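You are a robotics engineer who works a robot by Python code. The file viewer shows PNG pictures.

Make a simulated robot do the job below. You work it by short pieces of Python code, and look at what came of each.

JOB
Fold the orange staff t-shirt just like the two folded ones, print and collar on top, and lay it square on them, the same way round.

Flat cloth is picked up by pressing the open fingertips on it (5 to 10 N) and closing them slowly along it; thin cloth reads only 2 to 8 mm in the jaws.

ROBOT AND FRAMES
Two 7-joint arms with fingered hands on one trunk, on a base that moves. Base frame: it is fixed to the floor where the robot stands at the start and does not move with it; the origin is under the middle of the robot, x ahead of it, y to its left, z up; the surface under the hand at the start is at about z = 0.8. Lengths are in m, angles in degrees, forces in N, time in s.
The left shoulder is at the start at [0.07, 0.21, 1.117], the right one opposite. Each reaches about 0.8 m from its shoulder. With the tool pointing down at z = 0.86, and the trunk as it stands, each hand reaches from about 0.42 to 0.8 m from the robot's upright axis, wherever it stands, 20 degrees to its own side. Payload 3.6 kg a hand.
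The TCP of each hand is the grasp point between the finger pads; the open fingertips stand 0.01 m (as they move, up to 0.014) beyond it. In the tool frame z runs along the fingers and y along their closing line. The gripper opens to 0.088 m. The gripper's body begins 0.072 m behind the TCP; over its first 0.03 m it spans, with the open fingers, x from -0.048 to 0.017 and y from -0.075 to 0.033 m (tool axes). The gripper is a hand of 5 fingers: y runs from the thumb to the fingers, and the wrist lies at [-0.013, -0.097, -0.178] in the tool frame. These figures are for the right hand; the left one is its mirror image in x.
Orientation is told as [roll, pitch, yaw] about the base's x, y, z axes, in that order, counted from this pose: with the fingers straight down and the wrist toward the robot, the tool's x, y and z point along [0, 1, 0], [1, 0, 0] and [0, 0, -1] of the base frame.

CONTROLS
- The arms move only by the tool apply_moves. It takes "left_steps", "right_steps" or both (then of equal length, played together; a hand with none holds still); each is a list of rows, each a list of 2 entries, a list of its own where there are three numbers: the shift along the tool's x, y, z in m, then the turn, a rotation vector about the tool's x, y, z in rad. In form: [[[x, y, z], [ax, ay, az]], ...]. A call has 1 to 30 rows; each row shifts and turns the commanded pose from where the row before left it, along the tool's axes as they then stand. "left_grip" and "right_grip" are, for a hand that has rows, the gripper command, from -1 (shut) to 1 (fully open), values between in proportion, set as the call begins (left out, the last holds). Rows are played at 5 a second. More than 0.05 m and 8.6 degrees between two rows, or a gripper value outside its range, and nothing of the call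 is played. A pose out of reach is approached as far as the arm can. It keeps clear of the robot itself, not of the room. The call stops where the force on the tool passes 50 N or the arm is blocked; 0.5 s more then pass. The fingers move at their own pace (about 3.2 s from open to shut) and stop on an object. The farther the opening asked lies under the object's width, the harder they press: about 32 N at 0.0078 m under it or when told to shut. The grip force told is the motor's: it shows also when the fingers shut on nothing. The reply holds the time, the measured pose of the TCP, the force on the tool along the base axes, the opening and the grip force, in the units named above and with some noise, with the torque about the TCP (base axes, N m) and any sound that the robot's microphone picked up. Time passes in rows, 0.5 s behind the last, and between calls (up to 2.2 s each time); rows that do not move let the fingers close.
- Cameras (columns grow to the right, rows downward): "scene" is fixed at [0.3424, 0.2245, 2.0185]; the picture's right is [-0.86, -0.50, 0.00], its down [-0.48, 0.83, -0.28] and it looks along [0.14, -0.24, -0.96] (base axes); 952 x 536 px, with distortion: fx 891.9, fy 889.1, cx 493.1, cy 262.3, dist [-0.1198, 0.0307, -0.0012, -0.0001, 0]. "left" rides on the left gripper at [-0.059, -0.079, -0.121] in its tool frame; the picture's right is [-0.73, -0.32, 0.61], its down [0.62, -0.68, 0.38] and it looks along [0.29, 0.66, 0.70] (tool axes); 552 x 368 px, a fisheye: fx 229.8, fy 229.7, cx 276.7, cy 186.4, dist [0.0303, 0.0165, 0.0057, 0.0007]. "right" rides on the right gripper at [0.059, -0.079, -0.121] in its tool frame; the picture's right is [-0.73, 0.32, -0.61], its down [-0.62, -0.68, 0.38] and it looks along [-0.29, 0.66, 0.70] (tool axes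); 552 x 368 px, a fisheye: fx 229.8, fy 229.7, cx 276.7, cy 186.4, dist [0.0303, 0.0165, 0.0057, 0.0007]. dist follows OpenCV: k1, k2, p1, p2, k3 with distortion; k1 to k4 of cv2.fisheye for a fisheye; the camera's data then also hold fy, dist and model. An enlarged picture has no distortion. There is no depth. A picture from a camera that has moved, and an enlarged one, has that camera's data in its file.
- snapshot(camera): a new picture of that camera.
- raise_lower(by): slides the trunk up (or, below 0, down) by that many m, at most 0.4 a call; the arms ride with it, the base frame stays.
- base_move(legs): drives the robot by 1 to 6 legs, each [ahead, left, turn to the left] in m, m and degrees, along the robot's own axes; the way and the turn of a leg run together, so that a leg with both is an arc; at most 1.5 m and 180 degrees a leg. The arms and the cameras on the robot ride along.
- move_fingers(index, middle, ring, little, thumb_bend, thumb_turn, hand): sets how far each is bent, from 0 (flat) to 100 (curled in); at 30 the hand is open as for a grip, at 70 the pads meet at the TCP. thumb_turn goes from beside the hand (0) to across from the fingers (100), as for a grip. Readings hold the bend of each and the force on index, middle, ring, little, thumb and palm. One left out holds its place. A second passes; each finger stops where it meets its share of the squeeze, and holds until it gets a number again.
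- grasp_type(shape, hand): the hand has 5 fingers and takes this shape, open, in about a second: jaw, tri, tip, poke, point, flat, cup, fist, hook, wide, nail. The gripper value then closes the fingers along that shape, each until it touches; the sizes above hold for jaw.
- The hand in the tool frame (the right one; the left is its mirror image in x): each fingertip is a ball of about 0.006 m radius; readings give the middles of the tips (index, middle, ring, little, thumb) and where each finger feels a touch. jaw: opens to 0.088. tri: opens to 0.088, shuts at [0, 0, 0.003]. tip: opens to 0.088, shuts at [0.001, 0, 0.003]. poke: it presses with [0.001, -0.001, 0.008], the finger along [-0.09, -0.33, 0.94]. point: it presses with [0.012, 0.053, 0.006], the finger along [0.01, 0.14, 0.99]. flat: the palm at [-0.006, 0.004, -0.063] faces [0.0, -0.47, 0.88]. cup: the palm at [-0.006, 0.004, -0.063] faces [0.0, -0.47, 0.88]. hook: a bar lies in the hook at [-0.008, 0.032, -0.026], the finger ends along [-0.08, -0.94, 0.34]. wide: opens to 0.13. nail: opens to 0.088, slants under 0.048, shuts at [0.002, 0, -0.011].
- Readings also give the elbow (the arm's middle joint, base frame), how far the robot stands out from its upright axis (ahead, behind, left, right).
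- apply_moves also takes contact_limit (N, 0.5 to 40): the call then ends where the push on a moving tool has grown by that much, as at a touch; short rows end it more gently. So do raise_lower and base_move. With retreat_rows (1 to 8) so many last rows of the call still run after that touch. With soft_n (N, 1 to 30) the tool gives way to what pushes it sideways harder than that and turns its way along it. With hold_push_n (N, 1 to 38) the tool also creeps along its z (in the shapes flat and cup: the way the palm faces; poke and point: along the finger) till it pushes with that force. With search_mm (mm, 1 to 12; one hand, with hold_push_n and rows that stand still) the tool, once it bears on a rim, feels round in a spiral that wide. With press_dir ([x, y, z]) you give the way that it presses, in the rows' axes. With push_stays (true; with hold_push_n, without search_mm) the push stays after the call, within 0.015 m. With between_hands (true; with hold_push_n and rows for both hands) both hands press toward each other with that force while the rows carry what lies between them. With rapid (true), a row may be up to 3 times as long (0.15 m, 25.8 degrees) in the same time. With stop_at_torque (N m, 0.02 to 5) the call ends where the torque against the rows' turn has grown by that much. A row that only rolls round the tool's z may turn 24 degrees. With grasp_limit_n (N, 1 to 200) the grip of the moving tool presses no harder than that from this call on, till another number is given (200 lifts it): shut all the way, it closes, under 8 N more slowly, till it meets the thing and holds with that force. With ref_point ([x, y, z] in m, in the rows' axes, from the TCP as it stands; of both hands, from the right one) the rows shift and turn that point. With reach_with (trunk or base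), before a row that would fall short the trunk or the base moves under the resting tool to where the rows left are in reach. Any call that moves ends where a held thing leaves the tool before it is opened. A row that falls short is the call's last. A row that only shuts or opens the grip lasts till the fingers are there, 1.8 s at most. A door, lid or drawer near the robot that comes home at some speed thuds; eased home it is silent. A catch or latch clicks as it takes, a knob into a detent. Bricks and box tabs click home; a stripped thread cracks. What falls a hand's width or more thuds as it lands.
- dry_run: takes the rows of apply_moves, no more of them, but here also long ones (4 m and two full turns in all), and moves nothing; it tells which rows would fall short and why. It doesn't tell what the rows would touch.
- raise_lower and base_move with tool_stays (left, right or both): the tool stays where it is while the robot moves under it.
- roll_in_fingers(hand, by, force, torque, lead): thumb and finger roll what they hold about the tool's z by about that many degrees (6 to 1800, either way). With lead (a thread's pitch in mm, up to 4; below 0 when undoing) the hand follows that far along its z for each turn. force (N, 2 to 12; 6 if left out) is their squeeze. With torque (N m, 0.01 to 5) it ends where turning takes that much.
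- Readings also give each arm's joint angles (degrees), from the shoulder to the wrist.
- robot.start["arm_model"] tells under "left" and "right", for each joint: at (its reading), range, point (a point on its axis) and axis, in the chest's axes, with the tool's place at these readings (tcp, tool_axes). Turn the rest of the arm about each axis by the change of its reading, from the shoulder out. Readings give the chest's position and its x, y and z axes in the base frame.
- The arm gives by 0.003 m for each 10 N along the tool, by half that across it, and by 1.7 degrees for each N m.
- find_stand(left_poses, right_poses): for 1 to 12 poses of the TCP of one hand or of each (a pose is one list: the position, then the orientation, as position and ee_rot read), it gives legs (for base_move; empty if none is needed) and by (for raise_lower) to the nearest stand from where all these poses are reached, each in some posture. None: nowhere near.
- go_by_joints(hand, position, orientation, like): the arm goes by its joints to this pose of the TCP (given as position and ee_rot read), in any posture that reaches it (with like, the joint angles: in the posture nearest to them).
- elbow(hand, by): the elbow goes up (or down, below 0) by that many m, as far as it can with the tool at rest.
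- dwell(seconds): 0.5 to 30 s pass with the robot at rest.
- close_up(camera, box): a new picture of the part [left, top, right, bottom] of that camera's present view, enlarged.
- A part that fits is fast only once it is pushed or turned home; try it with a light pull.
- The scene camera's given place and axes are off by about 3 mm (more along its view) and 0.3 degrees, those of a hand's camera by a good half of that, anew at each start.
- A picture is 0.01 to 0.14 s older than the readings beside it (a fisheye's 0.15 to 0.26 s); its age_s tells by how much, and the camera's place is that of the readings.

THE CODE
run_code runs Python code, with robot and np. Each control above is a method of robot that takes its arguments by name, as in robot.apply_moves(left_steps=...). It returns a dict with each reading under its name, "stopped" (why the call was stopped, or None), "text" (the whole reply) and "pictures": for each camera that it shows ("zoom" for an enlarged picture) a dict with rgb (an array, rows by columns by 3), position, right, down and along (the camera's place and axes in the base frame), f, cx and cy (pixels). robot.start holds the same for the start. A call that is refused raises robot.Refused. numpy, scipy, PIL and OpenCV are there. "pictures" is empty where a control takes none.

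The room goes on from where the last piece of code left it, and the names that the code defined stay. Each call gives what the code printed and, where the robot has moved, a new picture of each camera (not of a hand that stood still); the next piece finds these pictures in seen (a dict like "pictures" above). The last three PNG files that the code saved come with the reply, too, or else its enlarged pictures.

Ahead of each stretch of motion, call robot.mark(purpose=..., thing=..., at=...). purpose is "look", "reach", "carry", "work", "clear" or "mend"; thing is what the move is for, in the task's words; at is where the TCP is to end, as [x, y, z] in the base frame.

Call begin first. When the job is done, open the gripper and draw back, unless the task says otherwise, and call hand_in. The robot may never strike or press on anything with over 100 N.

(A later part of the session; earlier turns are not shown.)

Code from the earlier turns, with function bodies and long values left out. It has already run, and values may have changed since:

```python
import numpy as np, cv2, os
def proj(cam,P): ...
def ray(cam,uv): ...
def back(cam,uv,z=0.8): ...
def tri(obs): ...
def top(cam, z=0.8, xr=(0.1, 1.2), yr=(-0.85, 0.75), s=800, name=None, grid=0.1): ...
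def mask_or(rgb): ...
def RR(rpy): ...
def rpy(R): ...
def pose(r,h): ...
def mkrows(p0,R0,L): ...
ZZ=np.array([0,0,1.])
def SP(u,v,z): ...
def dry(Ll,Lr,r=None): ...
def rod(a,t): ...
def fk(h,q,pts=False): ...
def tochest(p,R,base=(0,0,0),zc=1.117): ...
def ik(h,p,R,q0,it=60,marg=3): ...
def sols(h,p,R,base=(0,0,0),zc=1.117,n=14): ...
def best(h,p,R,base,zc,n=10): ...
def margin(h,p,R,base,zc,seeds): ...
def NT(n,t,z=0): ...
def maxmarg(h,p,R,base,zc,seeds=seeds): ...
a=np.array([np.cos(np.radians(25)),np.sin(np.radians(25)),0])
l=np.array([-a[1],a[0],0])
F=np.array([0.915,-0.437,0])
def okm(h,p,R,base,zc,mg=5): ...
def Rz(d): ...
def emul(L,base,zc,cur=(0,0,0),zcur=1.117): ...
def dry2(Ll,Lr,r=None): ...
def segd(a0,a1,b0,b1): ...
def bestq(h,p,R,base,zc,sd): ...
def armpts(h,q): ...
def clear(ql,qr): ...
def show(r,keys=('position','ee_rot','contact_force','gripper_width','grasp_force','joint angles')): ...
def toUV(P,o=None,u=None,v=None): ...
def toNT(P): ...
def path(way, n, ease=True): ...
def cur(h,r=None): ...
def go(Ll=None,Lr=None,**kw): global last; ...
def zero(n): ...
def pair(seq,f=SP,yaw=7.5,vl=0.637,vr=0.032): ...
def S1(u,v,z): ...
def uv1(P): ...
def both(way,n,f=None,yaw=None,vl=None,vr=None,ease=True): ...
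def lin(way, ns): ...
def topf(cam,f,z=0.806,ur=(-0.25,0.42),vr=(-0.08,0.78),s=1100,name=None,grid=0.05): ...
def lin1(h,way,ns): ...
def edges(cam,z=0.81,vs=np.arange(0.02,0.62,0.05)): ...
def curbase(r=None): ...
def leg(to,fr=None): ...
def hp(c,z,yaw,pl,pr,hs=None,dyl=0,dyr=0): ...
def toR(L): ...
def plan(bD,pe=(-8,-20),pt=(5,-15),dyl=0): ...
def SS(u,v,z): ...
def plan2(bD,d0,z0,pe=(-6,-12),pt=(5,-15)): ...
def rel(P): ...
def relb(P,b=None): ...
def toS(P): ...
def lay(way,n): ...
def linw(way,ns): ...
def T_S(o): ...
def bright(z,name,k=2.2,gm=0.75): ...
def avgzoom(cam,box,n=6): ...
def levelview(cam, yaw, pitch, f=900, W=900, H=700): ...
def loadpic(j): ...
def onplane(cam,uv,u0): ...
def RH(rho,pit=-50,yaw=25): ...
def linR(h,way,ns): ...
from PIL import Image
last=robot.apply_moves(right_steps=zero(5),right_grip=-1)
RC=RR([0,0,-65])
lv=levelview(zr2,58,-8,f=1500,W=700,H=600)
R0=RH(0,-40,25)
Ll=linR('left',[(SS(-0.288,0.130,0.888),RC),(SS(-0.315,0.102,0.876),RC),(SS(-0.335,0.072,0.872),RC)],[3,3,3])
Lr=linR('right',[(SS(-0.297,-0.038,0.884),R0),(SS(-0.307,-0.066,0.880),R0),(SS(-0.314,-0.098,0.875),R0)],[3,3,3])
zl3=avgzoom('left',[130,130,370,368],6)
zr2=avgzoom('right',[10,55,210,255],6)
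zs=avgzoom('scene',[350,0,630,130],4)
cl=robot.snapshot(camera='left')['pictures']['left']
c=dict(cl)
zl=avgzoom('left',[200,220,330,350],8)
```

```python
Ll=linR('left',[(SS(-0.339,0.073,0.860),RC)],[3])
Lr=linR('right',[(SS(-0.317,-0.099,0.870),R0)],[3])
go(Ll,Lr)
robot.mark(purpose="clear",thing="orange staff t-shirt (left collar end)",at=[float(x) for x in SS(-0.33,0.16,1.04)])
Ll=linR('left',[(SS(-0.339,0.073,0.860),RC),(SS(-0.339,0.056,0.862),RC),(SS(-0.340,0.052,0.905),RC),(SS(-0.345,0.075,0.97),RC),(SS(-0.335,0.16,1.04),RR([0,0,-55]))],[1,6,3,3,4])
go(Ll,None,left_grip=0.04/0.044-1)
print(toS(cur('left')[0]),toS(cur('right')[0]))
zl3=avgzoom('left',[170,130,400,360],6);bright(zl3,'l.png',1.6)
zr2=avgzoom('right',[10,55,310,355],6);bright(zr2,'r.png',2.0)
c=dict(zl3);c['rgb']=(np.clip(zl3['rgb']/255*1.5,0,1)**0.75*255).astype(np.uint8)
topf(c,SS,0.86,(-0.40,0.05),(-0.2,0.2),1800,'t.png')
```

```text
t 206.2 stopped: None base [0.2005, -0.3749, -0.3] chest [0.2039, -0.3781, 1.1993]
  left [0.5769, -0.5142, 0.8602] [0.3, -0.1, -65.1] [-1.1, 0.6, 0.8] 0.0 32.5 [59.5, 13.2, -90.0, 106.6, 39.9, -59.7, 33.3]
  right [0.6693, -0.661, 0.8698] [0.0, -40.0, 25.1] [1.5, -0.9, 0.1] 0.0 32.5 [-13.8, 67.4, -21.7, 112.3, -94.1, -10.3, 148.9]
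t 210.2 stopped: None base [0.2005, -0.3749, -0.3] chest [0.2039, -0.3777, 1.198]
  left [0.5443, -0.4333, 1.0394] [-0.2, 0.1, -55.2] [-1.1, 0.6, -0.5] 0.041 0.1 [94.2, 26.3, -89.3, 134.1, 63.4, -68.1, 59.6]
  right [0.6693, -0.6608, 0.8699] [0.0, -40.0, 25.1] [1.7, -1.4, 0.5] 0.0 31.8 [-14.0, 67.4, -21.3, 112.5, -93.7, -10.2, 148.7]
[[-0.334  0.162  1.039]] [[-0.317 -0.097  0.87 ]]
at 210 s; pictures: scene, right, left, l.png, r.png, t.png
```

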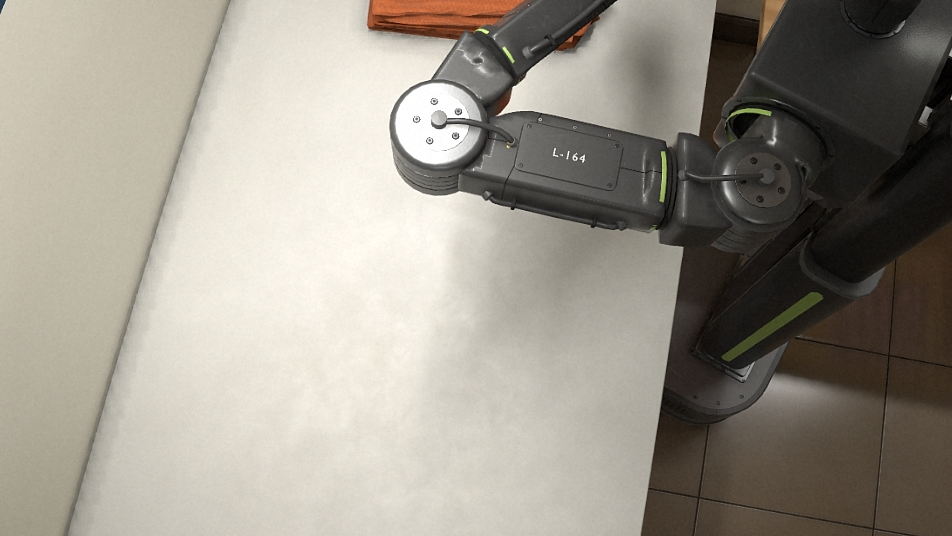

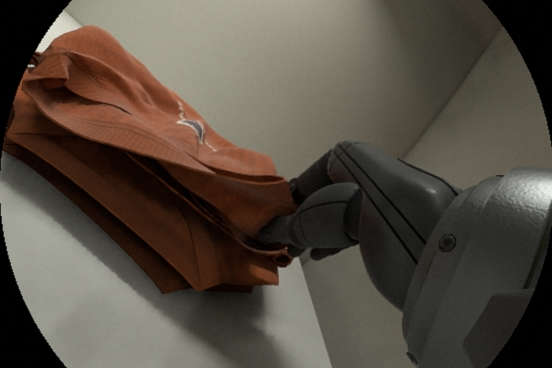

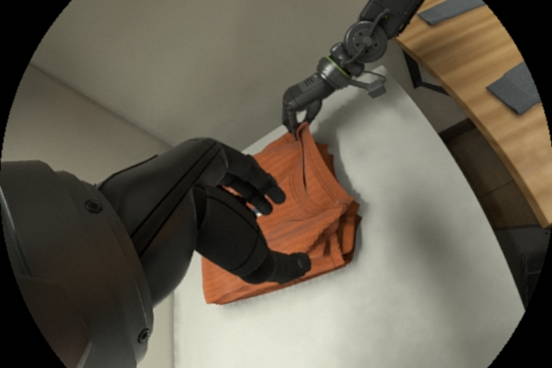

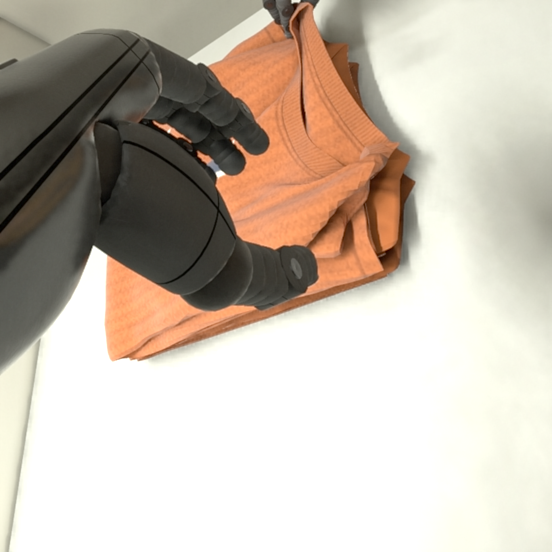

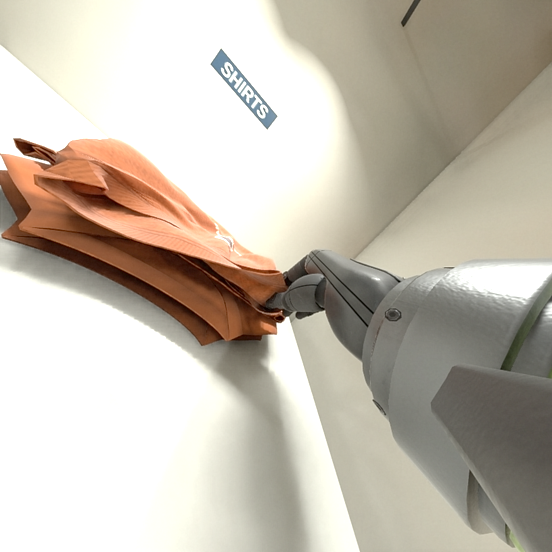

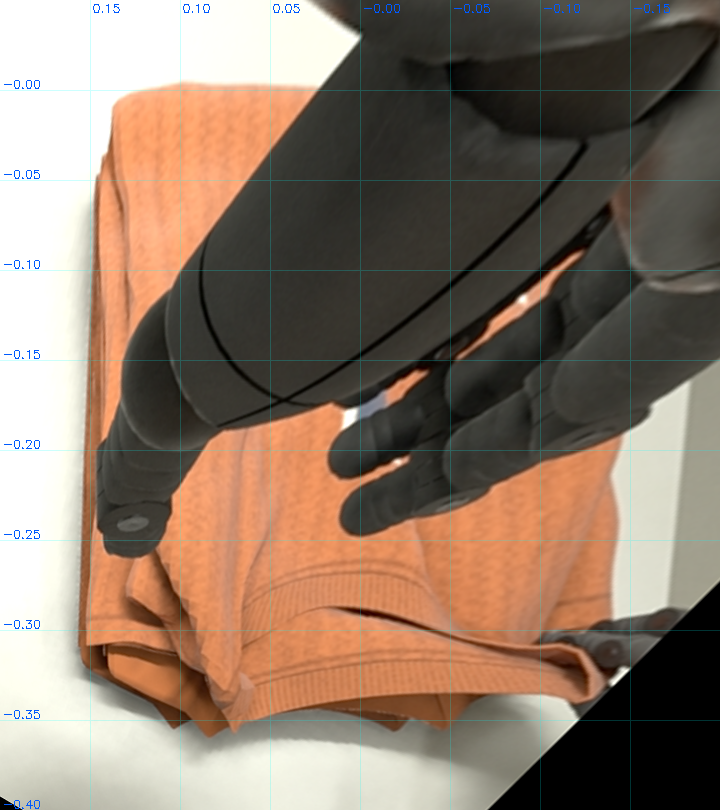

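```python
zl=avgzoom('left',[250,95,350,195],8);bright(zl,'l.png',1.8)
zl4=avgzoom('left',[280,180,370,270],8);bright(zl4,'t.png',1.8)
zr2=avgzoom('right',[200,150,330,280],8);bright(zr2,'r.png',2.6)
```

```text
at 210 s; pictures: l.png, t.png, r.png
```

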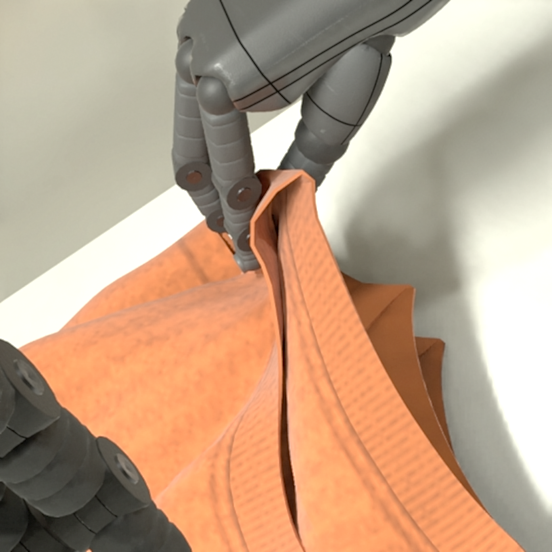

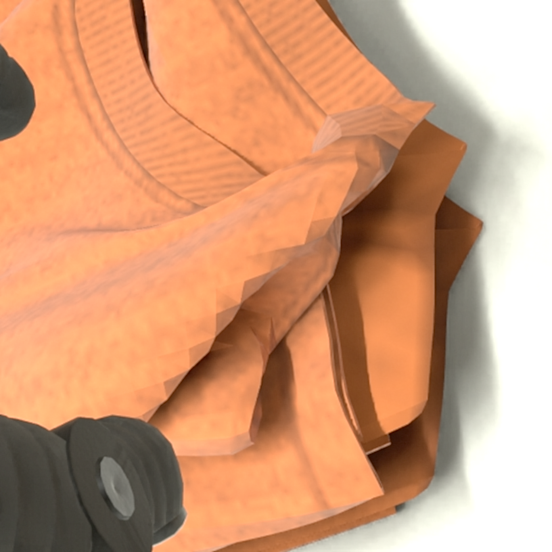

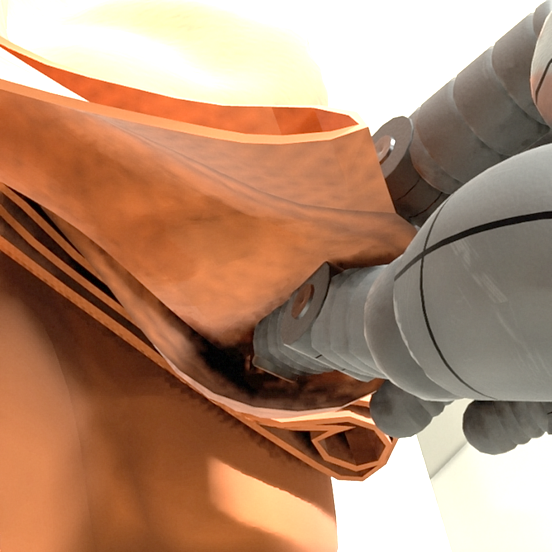

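```python
robot.mark(purpose="clear",thing="orange staff t-shirt (right shoulder)",at=[float(x) for x in SS(-0.35,-0.19,1.06)])
Lr=linR('right',[(SS(-0.316,-0.099,0.871),R0),(SS(-0.309,-0.112,0.877),R0),(SS(-0.340,-0.122,0.884),R0),(SS(-0.375,-0.135,0.905),R0),(SS(-0.375,-0.16,0.98),RH(0,-22,25)),(SS(-0.35,-0.19,1.06),RH(0,-5,25))],[1,5,3,2,4,4])
d=robot.dry_run(right_steps=mkrows(*pose(last,'right'),Lr));print(d['text'][:400])
if d['text'].startswith('every'):
    go(None,Lr,right_grip=0.03/0.044-1)
    print(toS(cur('right')[0]),last['right_elbow'])
    zr2=avgzoom('right',[110,110,370,368],6);bright(zr2,'r.png',1.7)
    zl=avgzoom('left',[230,110,390,290],8);bright(zl,'l.png',1.6)
    c=dict(zr2);c['rgb']=(np.clip(zr2['rgb']/255*1.6,0,1)**0.75*255).astype(np.uint8)
    topf(c,SS,0.86,(-0.40,0.05),(-0.2,0.2),1800,'t.png')
```

```text
every row is in reach
right fingertips at the last pose, as now bent (base frame): [[0.68, -0.749, 1.057], [0.684, -0.765, 1.057], [0.687, -0.778, 1.06], [0.693, -0.789, 1.071], [0.676, -0.757, 1.057]]
t 215.7 stopped: None base [0.2005, -0.3749, -0.3] chest [0.2042, -0.3781, 1.1992]
  left [0.5442, -0.4332, 1.0393] [-0.2, 0.2, -55.2] [-1.2, 0.9, 0.1] 0.041 0.1 [94.4, 26.3, -89.7, 134.1, 63.3, -67.8, 59.7]
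  right [0.6783, -0.7567, 1.0605] [0.0, -4.8, 25.1] [0.2, -0.3, -0.3] 0.0293 0.1 [-2.2, 103.2, -1.6, 111.4, -73.9, 40.0, 172.4]
[[-0.35  -0.188  1.06 ]] [0.299, -0.886, 1.268]
at 216 s; pictures: scene, right, r.png, l.png, t.png
```

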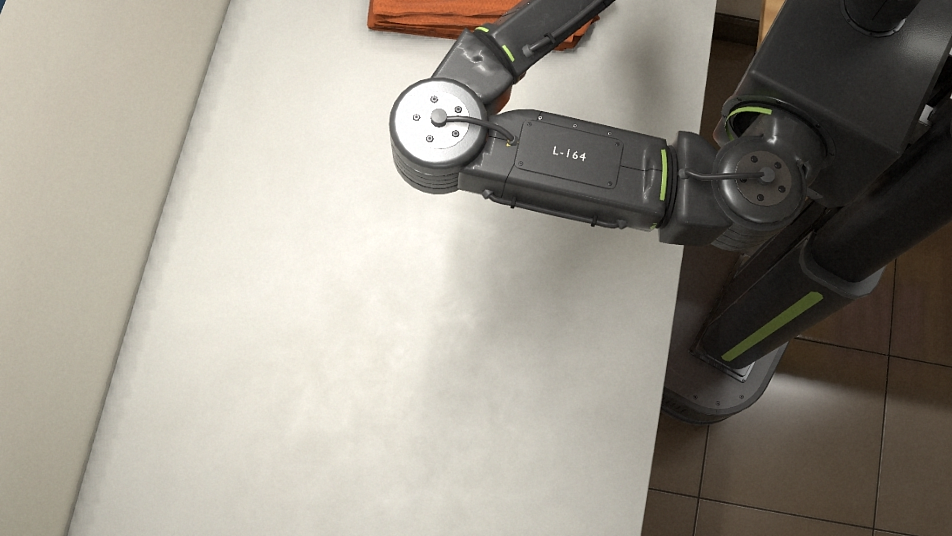

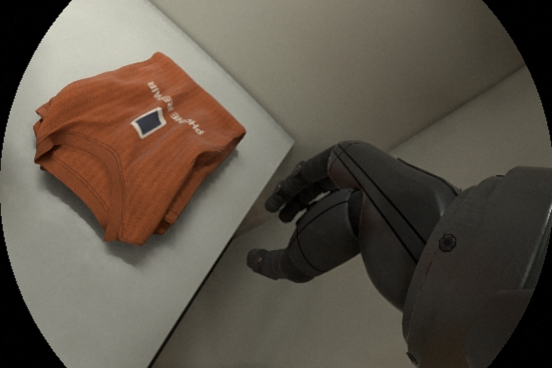

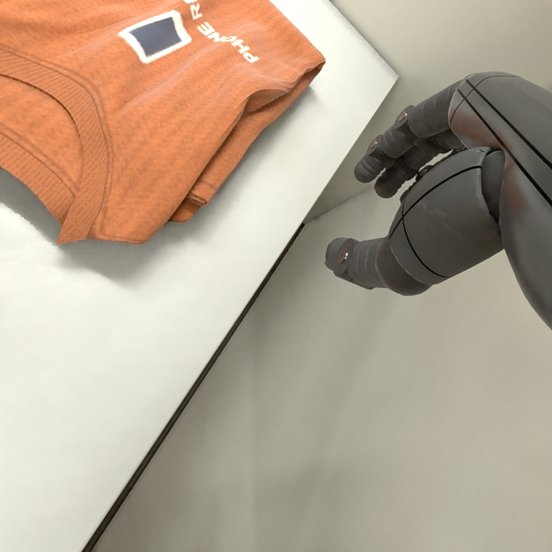

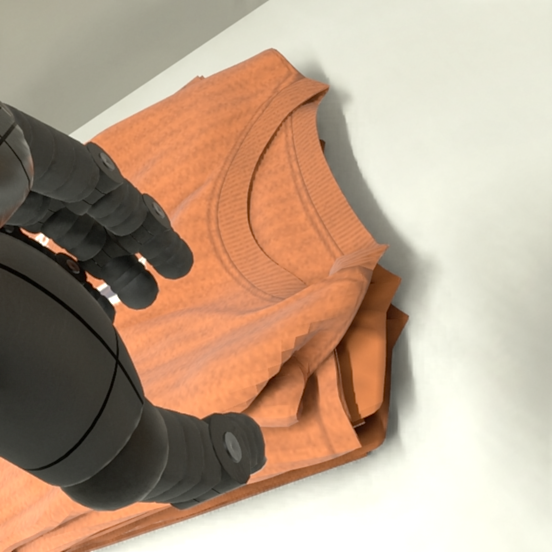

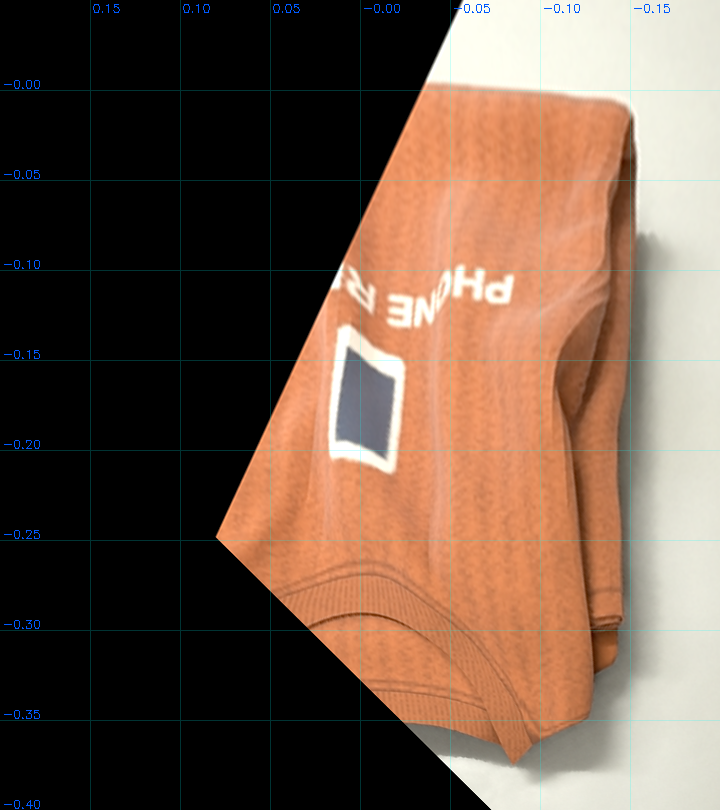

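```python
zR=avgzoom('right',[30,45,250,255],8);bright(zR,'r.png',1.7)
zL=avgzoom('left',[230,110,390,290],8)
c=dict(zR);c['rgb']=(np.clip(zR['rgb']/255*1.6,0,1)**0.75*255).astype(np.uint8)
i1=topf(c,SS,0.86,(-0.42,0.05),(-0.2,0.2),1600)
c=dict(zL);c['rgb']=(np.clip(zL['rgb']/255*1.5,0,1)**0.75*255).astype(np.uint8)
i2=topf(c,SS,0.86,(-0.42,0.05),(-0.2,0.2),1600)
Image.fromarray(np.hstack([i1,i2])).save('t.png')
bright(zL,'l.png',1.5)
```

```text
at 216 s; pictures: r.png, t.png, l.png
```

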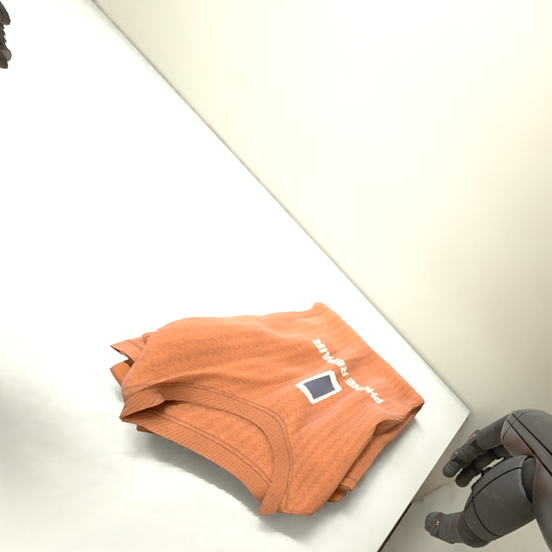

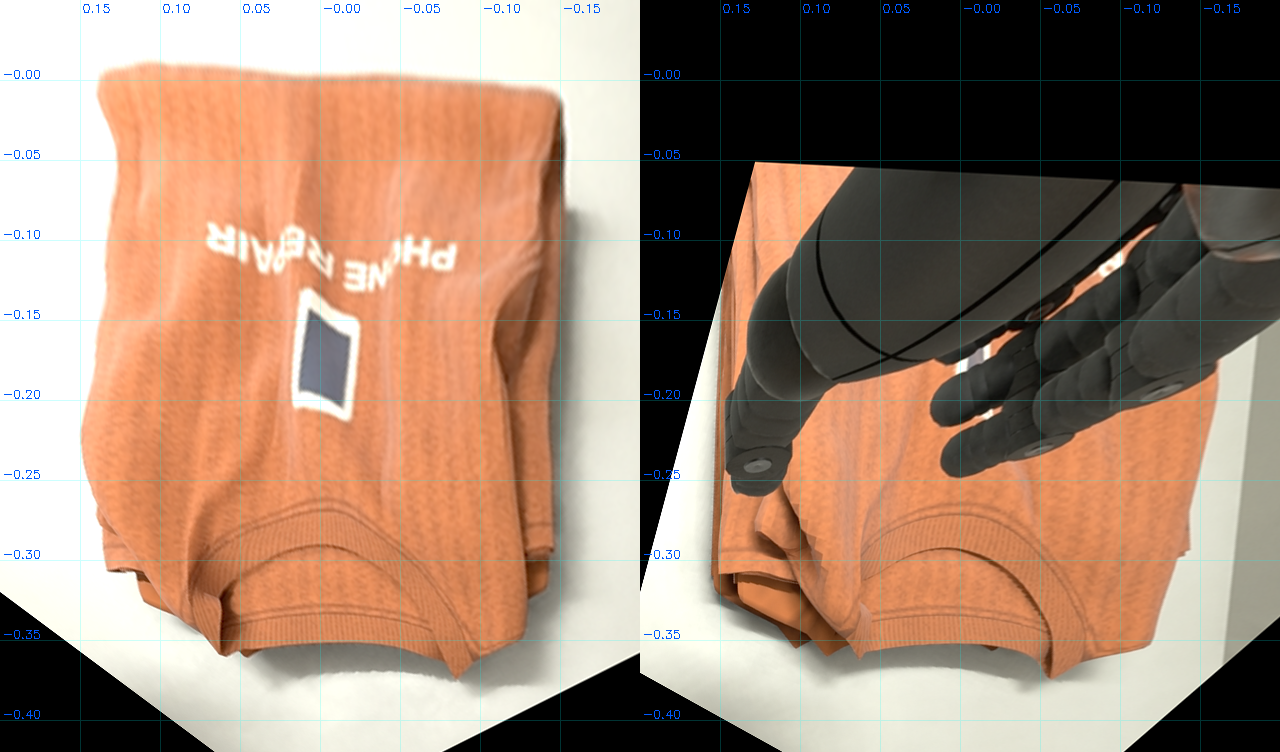

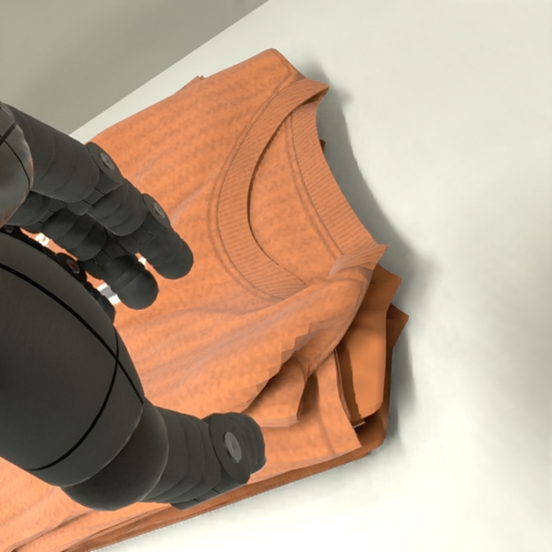

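```python
zL2=avgzoom('left',[255,170,375,290],16)
zL1=avgzoom('left',[250,115,370,235],16)
zRa=avgzoom('right',[35,70,155,190],16)
zRb=avgzoom('right',[60,120,190,250],16)
zRc=avgzoom('right',[100,50,250,200],12)
print(toS(zL2['position']),toS(zRa['position']))
bright(zL2,'l.png',1.5);bright(zRa,'r.png',1.8)
from scipy.ndimage import gaussian_filter as gf
def warp(cam,z,ur,vr,s):
    H=int((ur[1]-ur[0])*s);W=int((vr[1]-vr[0])*s)
    us=ur[1]-(np.arange(H)+.5)/s;vs=vr[1]-(np.arange(W)+.5)/s
    P=F+us[:,None,None]*a+vs[None,:,None]*l+z*ZZ
    uv=proj(cam,P).astype(np.float32)
    g_=np.log(cam['rgb'][...,:2].sum(-1).astype(np.float32)+5)
    return cv2.remap(g_,uv[...,0],uv[...,1],cv2.INTER_LINEAR,borderValue=0)
def stereo(c1,c2,ur,vr,zs,s=1500,w=9):
    C=[]
    for z in zs:
        A=warp(c1,z,ur,vr,s);B=warp(c2,z,ur,vr,s)
        A=gf(A,1)-gf(A,4);B=gf(B,1)-gf(B,4)
        A=A/np.sqrt(gf(A*A,3)+1e-5);B=B/np.sqrt(gf(B*B,3)+1e-5)
        C.append(gf(A*B,w)/np.sqrt(gf(A*A,w)*gf(B*B,w)+1e-9))
    C=np.array(C);return zs[C.argmax(0)],C.max(0)
zs=np.arange(0.83,0.93,0.001)
Hm,Cm=stereo(zL2,zRa,(-0.37,-0.15),(-0.03,0.16),zs)
s=1500
print('     ',' '.join('%5.2f'%v for v in np.arange(0.14,-0.021,-0.01)))
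for u in np.arange(-0.17,-0.361,-0.01):
    r=int((-0.15-u)*s)
    print('%5.2f'%u,' '.join(('%5d'%round(Hm[r,int((0.16-v)*s)]*1000) if Cm[r,int((0.16-v)*s)]>0.45 else '    .') for v in np.arange(0.14,-0.021,-0.01)))
```

```text
[[-0.405  0.23   1.161]] [[-0.438 -0.13   1.175]]
       0.14  0.13  0.12  0.11  0.10  0.09  0.08  0.07  0.06  0.05  0.04  0.03  0.02  0.01 -0.00 -0.01 -0.02
-0.17   866   866     .     .     .     .     .     .     .     .     .     .     .     .     .     .     .
-0.18   852     .     .     .     .     .     .     .     .     .     .     .     .     .     .     .     .
-0.19     .     .     .     .     .     .     .     .     .     .     .     .     .     .     .     .     .
-0.20     .     .     .     .     .     .     .     .     .     .     .     .     .     .     .     .   873
-0.21     .     .     .     .     .     .     .     .     .     .     .     .     .     .     .     .     .
-0.22     .     .     .     .     .     .     .     .     .     .     .     .     .     .     .     .     .
-0.23     .     .     .     .     .     .     .     .     .     .     .     .     .     .     .     .     .
-0.24     .     .     .     .     .     .     .   917   917     .     .     .     .     .     .     .     .
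-0.25     .     .     .     .     .     .     .     .     .     .     .     .     .     .     .     .     .
-0.26     .     .     .     .     .     .     .     .     .     .     .     .     .     .     .     .     .
-0.27     .     .     .     .     .     .     .   874   890     .     .   858   859     .     .     .     .
-0.28     .     .   884     .     .     .     .   874     .     .     .   858   858     .     .     .     .
-0.29     .     .   885   885     .     .     .     .     .     .     .     .   858   861     .     .   845
-0.30   907   907     .     .     .     .     .   876     .     .   854   855     .   860     .     .     .
-0.31   907   907     .     .     .     .     .   876     .     .     .     .     .     .     .     .     .
-0.32     .   854     .     .     .     .     .     .     .     .     .     .     .     .     .     .     .
-0.33     .   855   857   892     .     .     .     .     .   853   855   856   856   859     .     .     .
-0.34     .     .   859   862   888     .     .     .     .     .   853   856   856     .     .     .     .
-0.35     .     .     .     .   866   885     .     .     .     .   856   856   853     .     .     .     .
-0.36     .     .     .     .     .     .     .     .     .     .   830   854     .     .     .     .     .
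at 216 s; pictures: l.png, r.png
```

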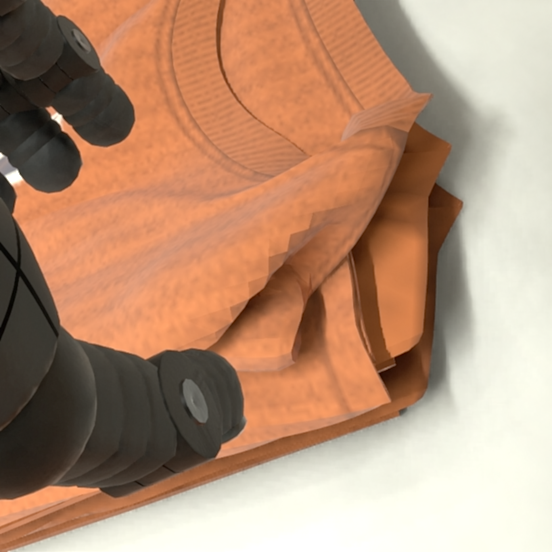

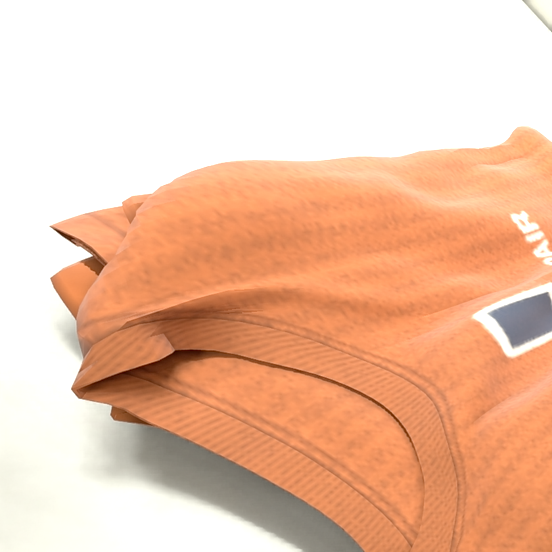

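```python
def curve(pts,n=200):
    pts=np.array(pts,float);t=np.r_[0,np.cumsum(np.linalg.norm(np.diff(pts,axis=0),axis=1))];tt=np.linspace(0,t[-1],n)
    return np.c_[np.interp(tt,t,pts[:,0]),np.interp(tt,t,pts[:,1])]
def xcurve(c1,pts,c2,poly):
    cv_=curve(poly)
    for uv in pts:
        best=min(((np.abs(np.array(e)).sum(),tuple(q),p) for q in cv_ for p,e in [tri([(c1,uv),(c2,tuple(q))])]),key=lambda x:x[0])
        print(uv,np.round(best[1]),toS(best[2]),round(best[0],1))
xcurve(zRa,[(85,300),(110,258),(140,207),(170,183),(200,168),(250,160)],zL2,[(398,135),(360,180),(330,205),(290,240),(255,280),(225,325),(190,360)])
print('if the crest were the dark edge')
xcurve(zRa,[(140,207),(170,183),(200,168)],zL2,[(398,150),(345,230),(285,265),(250,300),(215,345),(190,370)])
for n,a_,b_ in [('tip',(431,95),(73,390)),('hem corner',(388,402),(51,227)),('tongue',(293,362),(123,202)),('band kink',(343,137),(175,349))]:
    p,e=tri([(zL2,a_),(zRa,b_)]);print(n,toS(p),e)
for uv in [(250,160),(300,160),(350,157),(420,152),(500,145)]:
    print(uv,[toS(back(zRa,uv,z))[0] for z in (0.87,0.88,0.89,0.90)])
```

```text
(85, 300) [360. 180.] [[-0.331  0.088  0.874]] 0.5
(110, 258) [314. 219.] [[-0.314  0.097  0.882]] 0.6
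(140, 207) [254. 281.] [[-0.29   0.111  0.889]] 0.6
(170, 183) [216. 334.] [[-0.271  0.121  0.888]] 0.5
(200, 168) [190. 360.] [[-0.257  0.125  0.888]] 13.2
(250, 160) [190. 360.] [[-0.246  0.121  0.888]] 71.2
if the crest were the dark edge
(140, 207) [258. 292.] [[-0.289  0.113  0.886]] 0.6
(170, 183) [218. 341.] [[-0.27   0.122  0.886]] 0.6
(200, 168) [190. 370.] [[-0.255  0.127  0.886]] 11.2
tip [[-0.36   0.065  0.859]] [array([-4.1,  1.4]), array([-4.7,  2. ])]
hem corner [[-0.301  0.148  0.843]] [array([-3.3,  0.8]), array([-2.9,  1.1])]
tongue [[-0.284  0.132  0.868]] [array([-4.4,  1. ]), array([-3.5,  1.6])]
band kink [[-0.326  0.064  0.862]] [array([-5.3,  1.6]), array([-5. ,  2.4])]
(250, 160) [array([-0.219,  0.141,  0.87 ]), array([-0.226,  0.132,  0.88 ]), array([-0.234,  0.124,  0.89 ]), array([-0.241,  0.115,  0.9  ])]
(300, 160) [array([-0.197,  0.136,  0.87 ]), array([-0.205,  0.128,  0.88 ]), array([-0.213,  0.119,  0.89 ]), array([-0.221,  0.11 ,  0.9  ])]
(350, 157) [array([-0.17 ,  0.133,  0.87 ]), array([-0.179,  0.124,  0.88 ]), array([-0.188,  0.115,  0.89 ]), array([-0.197,  0.107,  0.9  ])]
(420, 152) [array([-0.125,  0.127,  0.87 ]), array([-0.135,  0.119,  0.88 ]), array([-0.146,  0.11 ,  0.89 ]), array([-0.156,  0.102,  0.9  ])]
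(500, 145) [array([-0.058,  0.12 ,  0.87 ]), array([-0.071,  0.112,  0.88 ]), array([-0.083,  0.104,  0.89 ]), array([-0.096,  0.096,  0.9  ])]
at 216 s; pictures: none, as the robot has not moved
```

```python
pt=np.array([0.006,0.004,-0.063])
def palmpose(P,yaw,pit=-28):
    R=RR([0,pit,yaw]);return P-R@pt,R
for yaw in (-65,-45,-30,-15,0):
    dirn=Rz(yaw)@np.array([1.,0,0])
    C=SS(-0.25,0.108,0.866)-0.03*dirn
    p1,R1=palmpose(C+0.06*ZZ,yaw);p2,R2=palmpose(C,yaw)
    Ll=linR('left',[(p1,R1),(p2,R2)],[8,3])
    d=robot.dry_run(left_steps=mkrows(*pose(last,'left'),Ll))
    print(yaw,toS(p2),'wrist',(p2+R2@np.array([0.013,-0.097,-0.178])).round(3),'cam',toS(p2+R2@np.array([-0.059,-0.079,-0.121])),d['text'][:300].replace('\n',' | '))
    print([k for k in d.keys()])
```

```text
-65 [[-0.256  0.114  0.808]] wrist [ 0.576 -0.285  0.92 ] cam [[-0.315  0.241  0.878]] every row is in reach | left fingertips at the last pose, as now bent (base frame): [[0.642, -0.467, 0.818], [0.655, -0.462, 0.818], [0.667, -0.454, 0.821], [0.677, -0.446, 0.83], [0.626, -0.423, 0.794]]
['stopped', 'text', 'every row is in reach', 'left fingertips at the last pose, as now bent (base frame)', 'pictures']
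-45 [[-0.257  0.112  0.808]] wrist [ 0.525 -0.317  0.92 ] cam [[-0.356  0.21   0.878]] every row is in reach | left fingertips at the last pose, as now bent (base frame): [[0.65, -0.467, 0.818], [0.66, -0.457, 0.819], [0.668, -0.446, 0.821], [0.676, -0.434, 0.83], [0.62, -0.43, 0.794]]
['stopped', 'text', 'every row is in reach', 'left fingertips at the last pose, as now bent (base frame)', 'pictures']
-30 [[-0.257  0.11   0.808]] wrist [ 0.496 -0.352  0.92 ] cam [[-0.378  0.18   0.878]] every row is in reach | left fingertips at the last pose, as now bent (base frame): [[0.655, -0.464, 0.818], [0.663, -0.452, 0.819], [0.668, -0.439, 0.821], [0.672, -0.426, 0.831], [0.617, -0.436, 0.794]]
['stopped', 'text', 'every row is in reach', 'left fingertips at the last pose, as now bent (base frame)', 'pictures']
-15 [[-0.257  0.108  0.808]] wrist [ 0.477 -0.393  0.92 ] cam [[-0.392  0.144  0.878]] left hand would fall short: row 8, 9, 11 (row 8: joint 3, 6 at its end (1 is at the shoulder); short by 0.006 m and 2.0 degrees; another posture of the arm reaches the last pose; with reach_with the robot looks for a place from which the rows are in reach) | left fingertips at the last pose, as now be
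['stopped', 'text', 'left hand would fall short', 'left fingertips at the last pose, as now bent (base frame)', 'pictures']
0 [[-0.256  0.106  0.808]] wrist [ 0.47  -0.438  0.92 ] cam [[-0.396  0.106  0.878]] left hand would fall short: row 7, 8, 9, 10, 11 (row 7: the arm would meet the robot's body; short by 0.003 m and 1.0 degrees; another posture of the arm reaches the last pose; with reach_with the robot looks for a place from which the rows are in reach) | left fingertips at the last pose, as now bent
['stopped', 'text', 'left hand would fall short', 'left fingertips at the last pose, as now bent (base frame)', 'pictures']
at 216 s; pictures: scene
```

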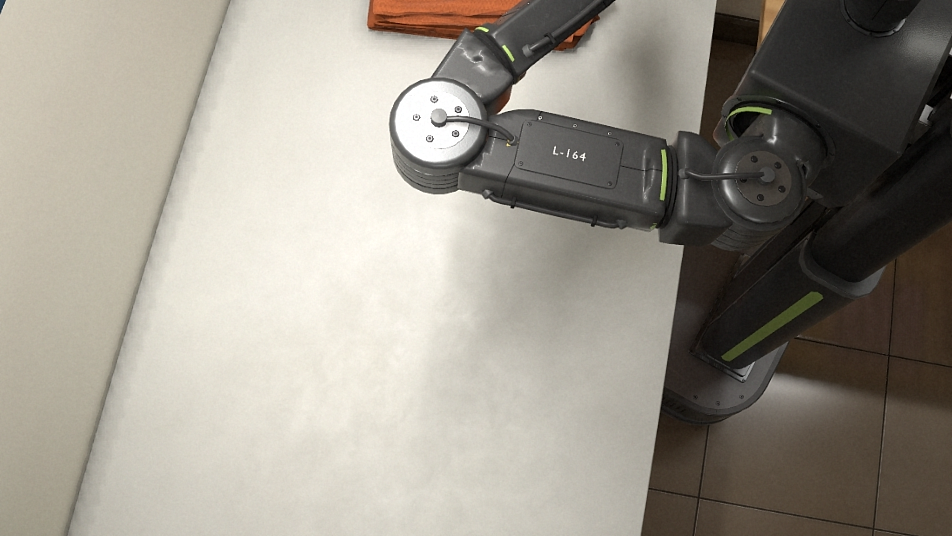

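```python
yaw=-42;dirn=Rz(yaw)@np.array([1.,0,0])
C=SS(-0.250,0.110,0.866)-0.028*dirn
p2,R2=palmpose(C,yaw)
robot.mark(purpose="mend",thing="orange staff t-shirt (pat the left shoulder flat)",at=[float(x) for x in p2])
last=robot.grasp_type(shape='flat',hand='left');print(last['left_fingertips'],last['left_bend'])
tips=np.array(last['left_fingertips']);nt=np.array([0,-0.47,0.88]);print('below palm plane',((tips-pt)@nt).round(4))
p1,R1=palmpose(C+0.055*ZZ+0.01*a,yaw)
Ll=linR('left',[(p1,R1)],[9])
go(Ll,None)
print(last['left_elbow']);p,R=pose(last,'left');print(toS(p+R@pt),toS(p+np.array(last['left_fingertips'])@R.T))
zR=avgzoom('right',[20,20,220,220],6);bright(zR,'r.png',1.7)
```

```text
[[-0.0082, 0.0771, -0.0158], [0.0088, 0.083, -0.0106], [0.0275, 0.0753, -0.0139], [0.0448, 0.0582, -0.0244], [-0.0377, 0.0447, -0.0378]] [5.0, 5.0, 7.0, 12.0, 34.0, 20.0]
below palm plane [0.0072 0.009  0.0097 0.0085 0.003 ]
t 219.3 stopped: None base [0.2005, -0.3749, -0.3] chest [0.204, -0.3779, 1.1992]
  left [0.6459, -0.4411, 0.8636] [0.0, -28.1, -41.6] [0.4, 2.0, 0.7] 0.0806 0.0 [55.1, 31.4, -97.2, 115.2, -12.6, -48.0, 79.0]
  right [0.6782, -0.7566, 1.0606] [0.0, -4.8, 25.1] [0.0, -0.1, -0.1] 0.0293 0.0 [-2.2, 103.2, -1.6, 111.3, -73.9, 40.0, 172.3]
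[0.4989, -0.033, 1.038]
[[-0.25   0.138  0.921]] [[-0.231  0.052  0.921]
 [-0.21   0.051  0.92 ]
 [-0.195  0.065  0.92 ]
 [-0.187  0.092  0.922]
 [-0.267  0.077  0.922]]
at 219 s; pictures: scene, left, r.png
```

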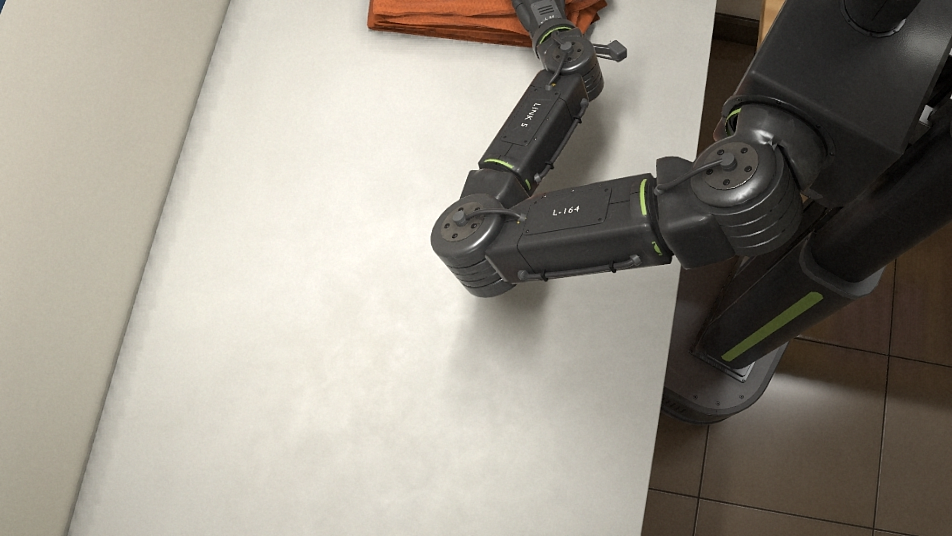

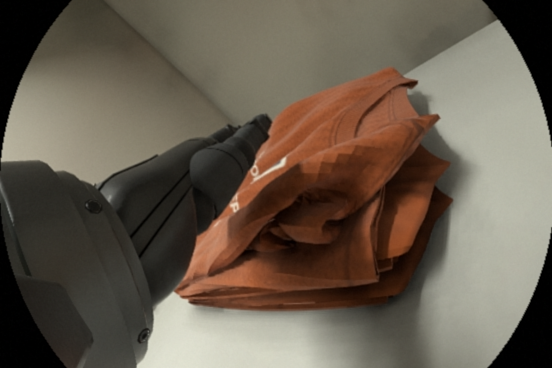

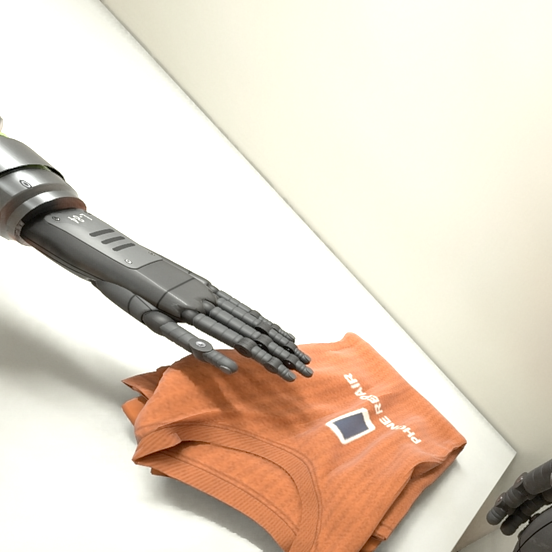

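```python
zl=avgzoom('left',[200,100,420,320],10);bright(zl,'l.png',2.2,0.7)
print(toS(zl['position']))
lv=levelview(zl,-33,-28,f=800,W=1000,H=600);bright(lv,'t.png',2.2,0.7)
```

```text
[[-0.349  0.205  0.934]]
at 219 s; pictures: l.png, t.png
```

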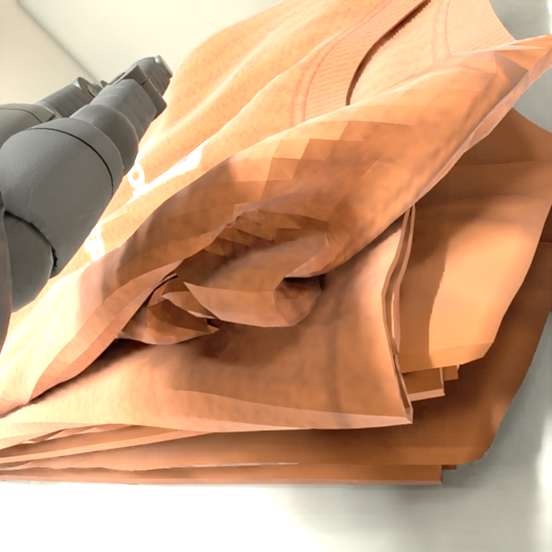

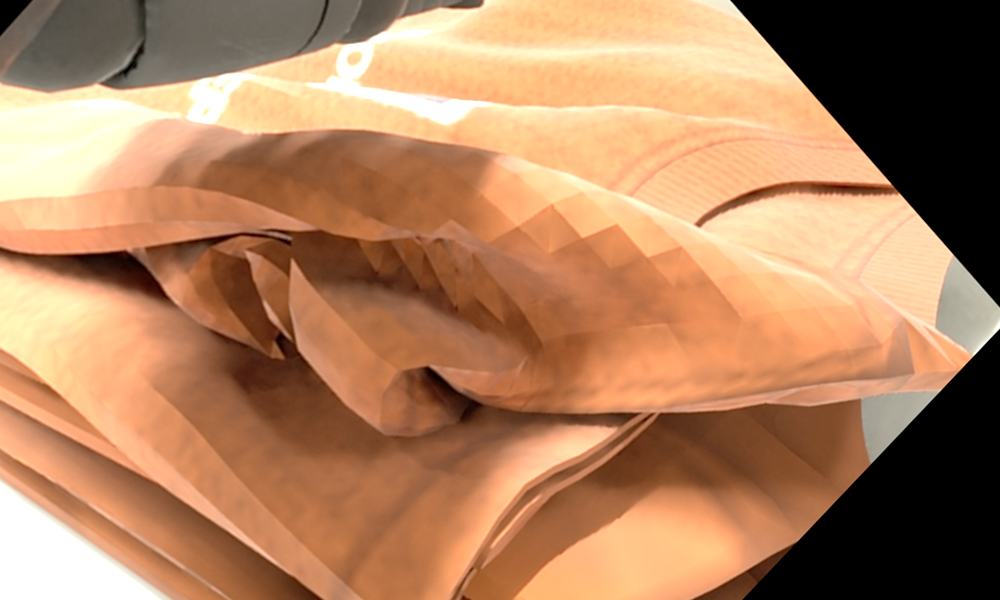

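```python
pA,_=palmpose(SS(-0.258,0.140,0.896),yaw);pB,_=palmpose(SS(-0.270,0.142,0.874),yaw);pC,_=palmpose(SS(-0.270,0.142,0.862),yaw)
Ll=linR('left',[(pA,R2),(pB,R2),(pC,R2)],[4,5,4])
go(Ll,None,contact_limit=6)
print(last['left_elbow'],last['left_finger forces']);p,R=pose(last,'left');print(toS(p+R@pt),toS(p+np.array(last['left_fingertips'])@R.T))
zR=avgzoom('right',[20,20,220,220],6);bright(zR,'r.png',1.7)
zl=avgzoom('left',[170,60,420,310],8);bright(zl,'l.png',2.2,0.7)
```

```text
t 222.8 stopped: None base [0.2005, -0.3749, -0.3] chest [0.2038, -0.3779, 1.1997]
  left [0.6249, -0.4446, 0.8052] [-0.1, -28.0, -42.1] [0.1, 1.7, 2.1] 0.0806 0.0 [46.6, 29.5, -98.0, 108.4, -24.1, -44.6, 83.3]
  right [0.6781, -0.7566, 1.0605] [0.0, -4.8, 25.1] [0.3, -0.4, -0.1] 0.0293 0.0 [-2.4, 103.2, -1.5, 111.3, -74.0, 40.0, 172.4]
[0.476, -0.043, 1.004] [0.0, 0.1, 0.0, 0.0, 0.0, 0.1]
[[-0.271  0.144  0.863]] [[-0.252  0.057  0.863]
 [-0.231  0.056  0.862]
 [-0.216  0.07   0.862]
 [-0.207  0.097  0.863]
 [-0.288  0.083  0.863]]
at 223 s; pictures: scene, left, r.png, l.png
```

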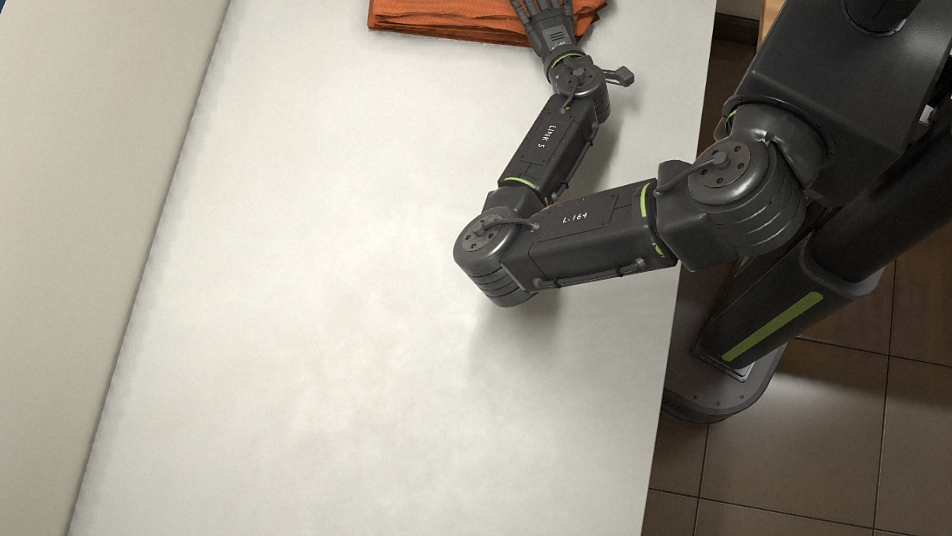

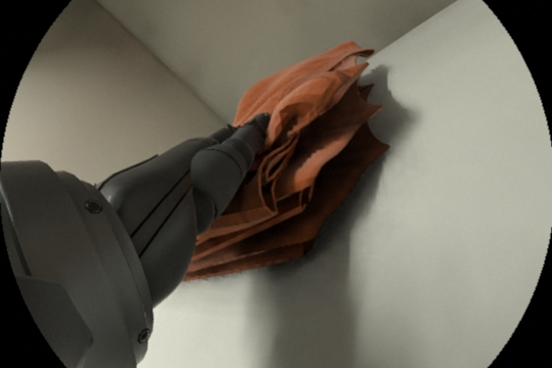

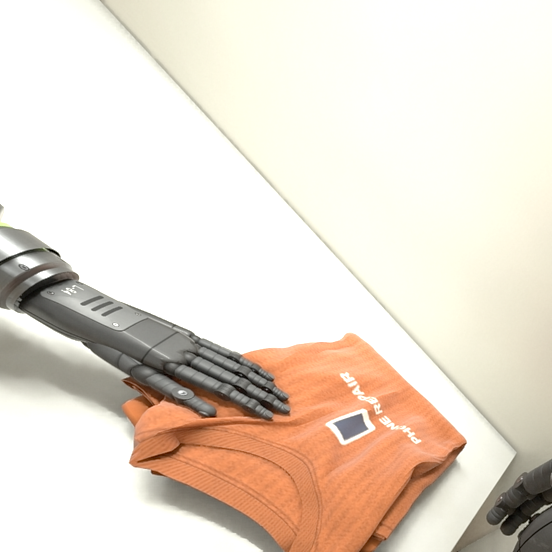

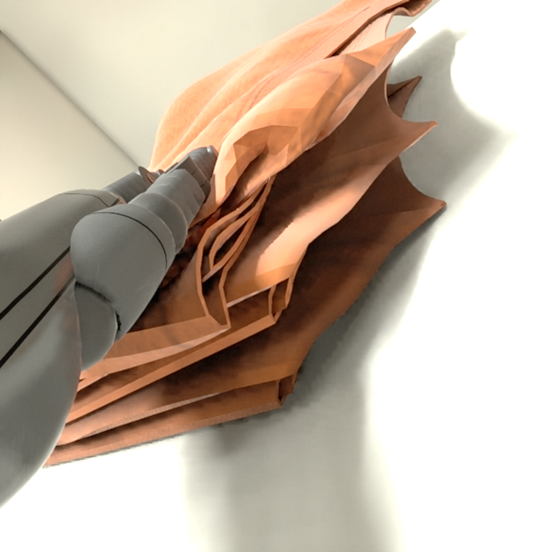

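```python
pD,_=palmpose(SS(-0.271,0.142,0.856),yaw)
go(linR('left',[(pD,R2)],[3]),None,contact_limit=5)
p,R=pose(last,'left');print(toS(p+R@pt))
robot.mark(purpose="clear",thing="orange staff t-shirt",at=[float(x) for x in p1])
pE,_=palmpose(SS(-0.271,0.143,0.885),yaw);pF,_=palmpose(SS(-0.262,0.150,0.925),yaw)
go(linR('left',[(pE,R2),(pF,R2)],[5,3]),None)
zR2=avgzoom('right',[35,70,155,190],8);bright(zR2,'r.png',1.7)
zl=avgzoom('left',[200,100,420,320],10)
print(toS(zl['position']))
lv2=levelview(zl,-33,-28,f=800,W=1000,H=600);bright(lv2,'t.png',2.2,0.7)
```

```text
t 224.4 stopped: None base [0.2005, -0.3749, -0.3] chest [0.2033, -0.3777, 1.1997]
  left [0.6254, -0.4446, 0.8001] [0.2, -28.3, -42.2] [-0.2, 3.3, 6.3] 0.0806 0.0 [45.6, 29.2, -97.7, 107.2, -25.5, -43.9, 83.8]
  right [0.6778, -0.7565, 1.0607] [0.0, -4.8, 25.1] [0.3, -0.2, -0.2] 0.0293 0.0 [-2.5, 103.2, -1.4, 111.3, -73.9, 40.0, 172.3]
[[-0.271  0.144  0.857]]
t 226.8 stopped: None base [0.2005, -0.3749, -0.3] chest [0.204, -0.3778, 1.2001]
  left [0.6295, -0.434, 0.8657] [-0.1, -27.9, -42.1] [-0.3, 2.2, -0.1] 0.0806 0.0 [54.8, 33.3, -98.5, 118.6, -14.0, -49.4, 79.6]
  right [0.6782, -0.7565, 1.0605] [0.0, -4.8, 25.1] [0.4, -0.1, 0.0] 0.0293 0.0 [-2.3, 103.2, -1.6, 111.3, -74.0, 39.9, 172.4]
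[[-0.36   0.219  0.936]]
at 227 s; pictures: scene, left, r.png, t.png
```

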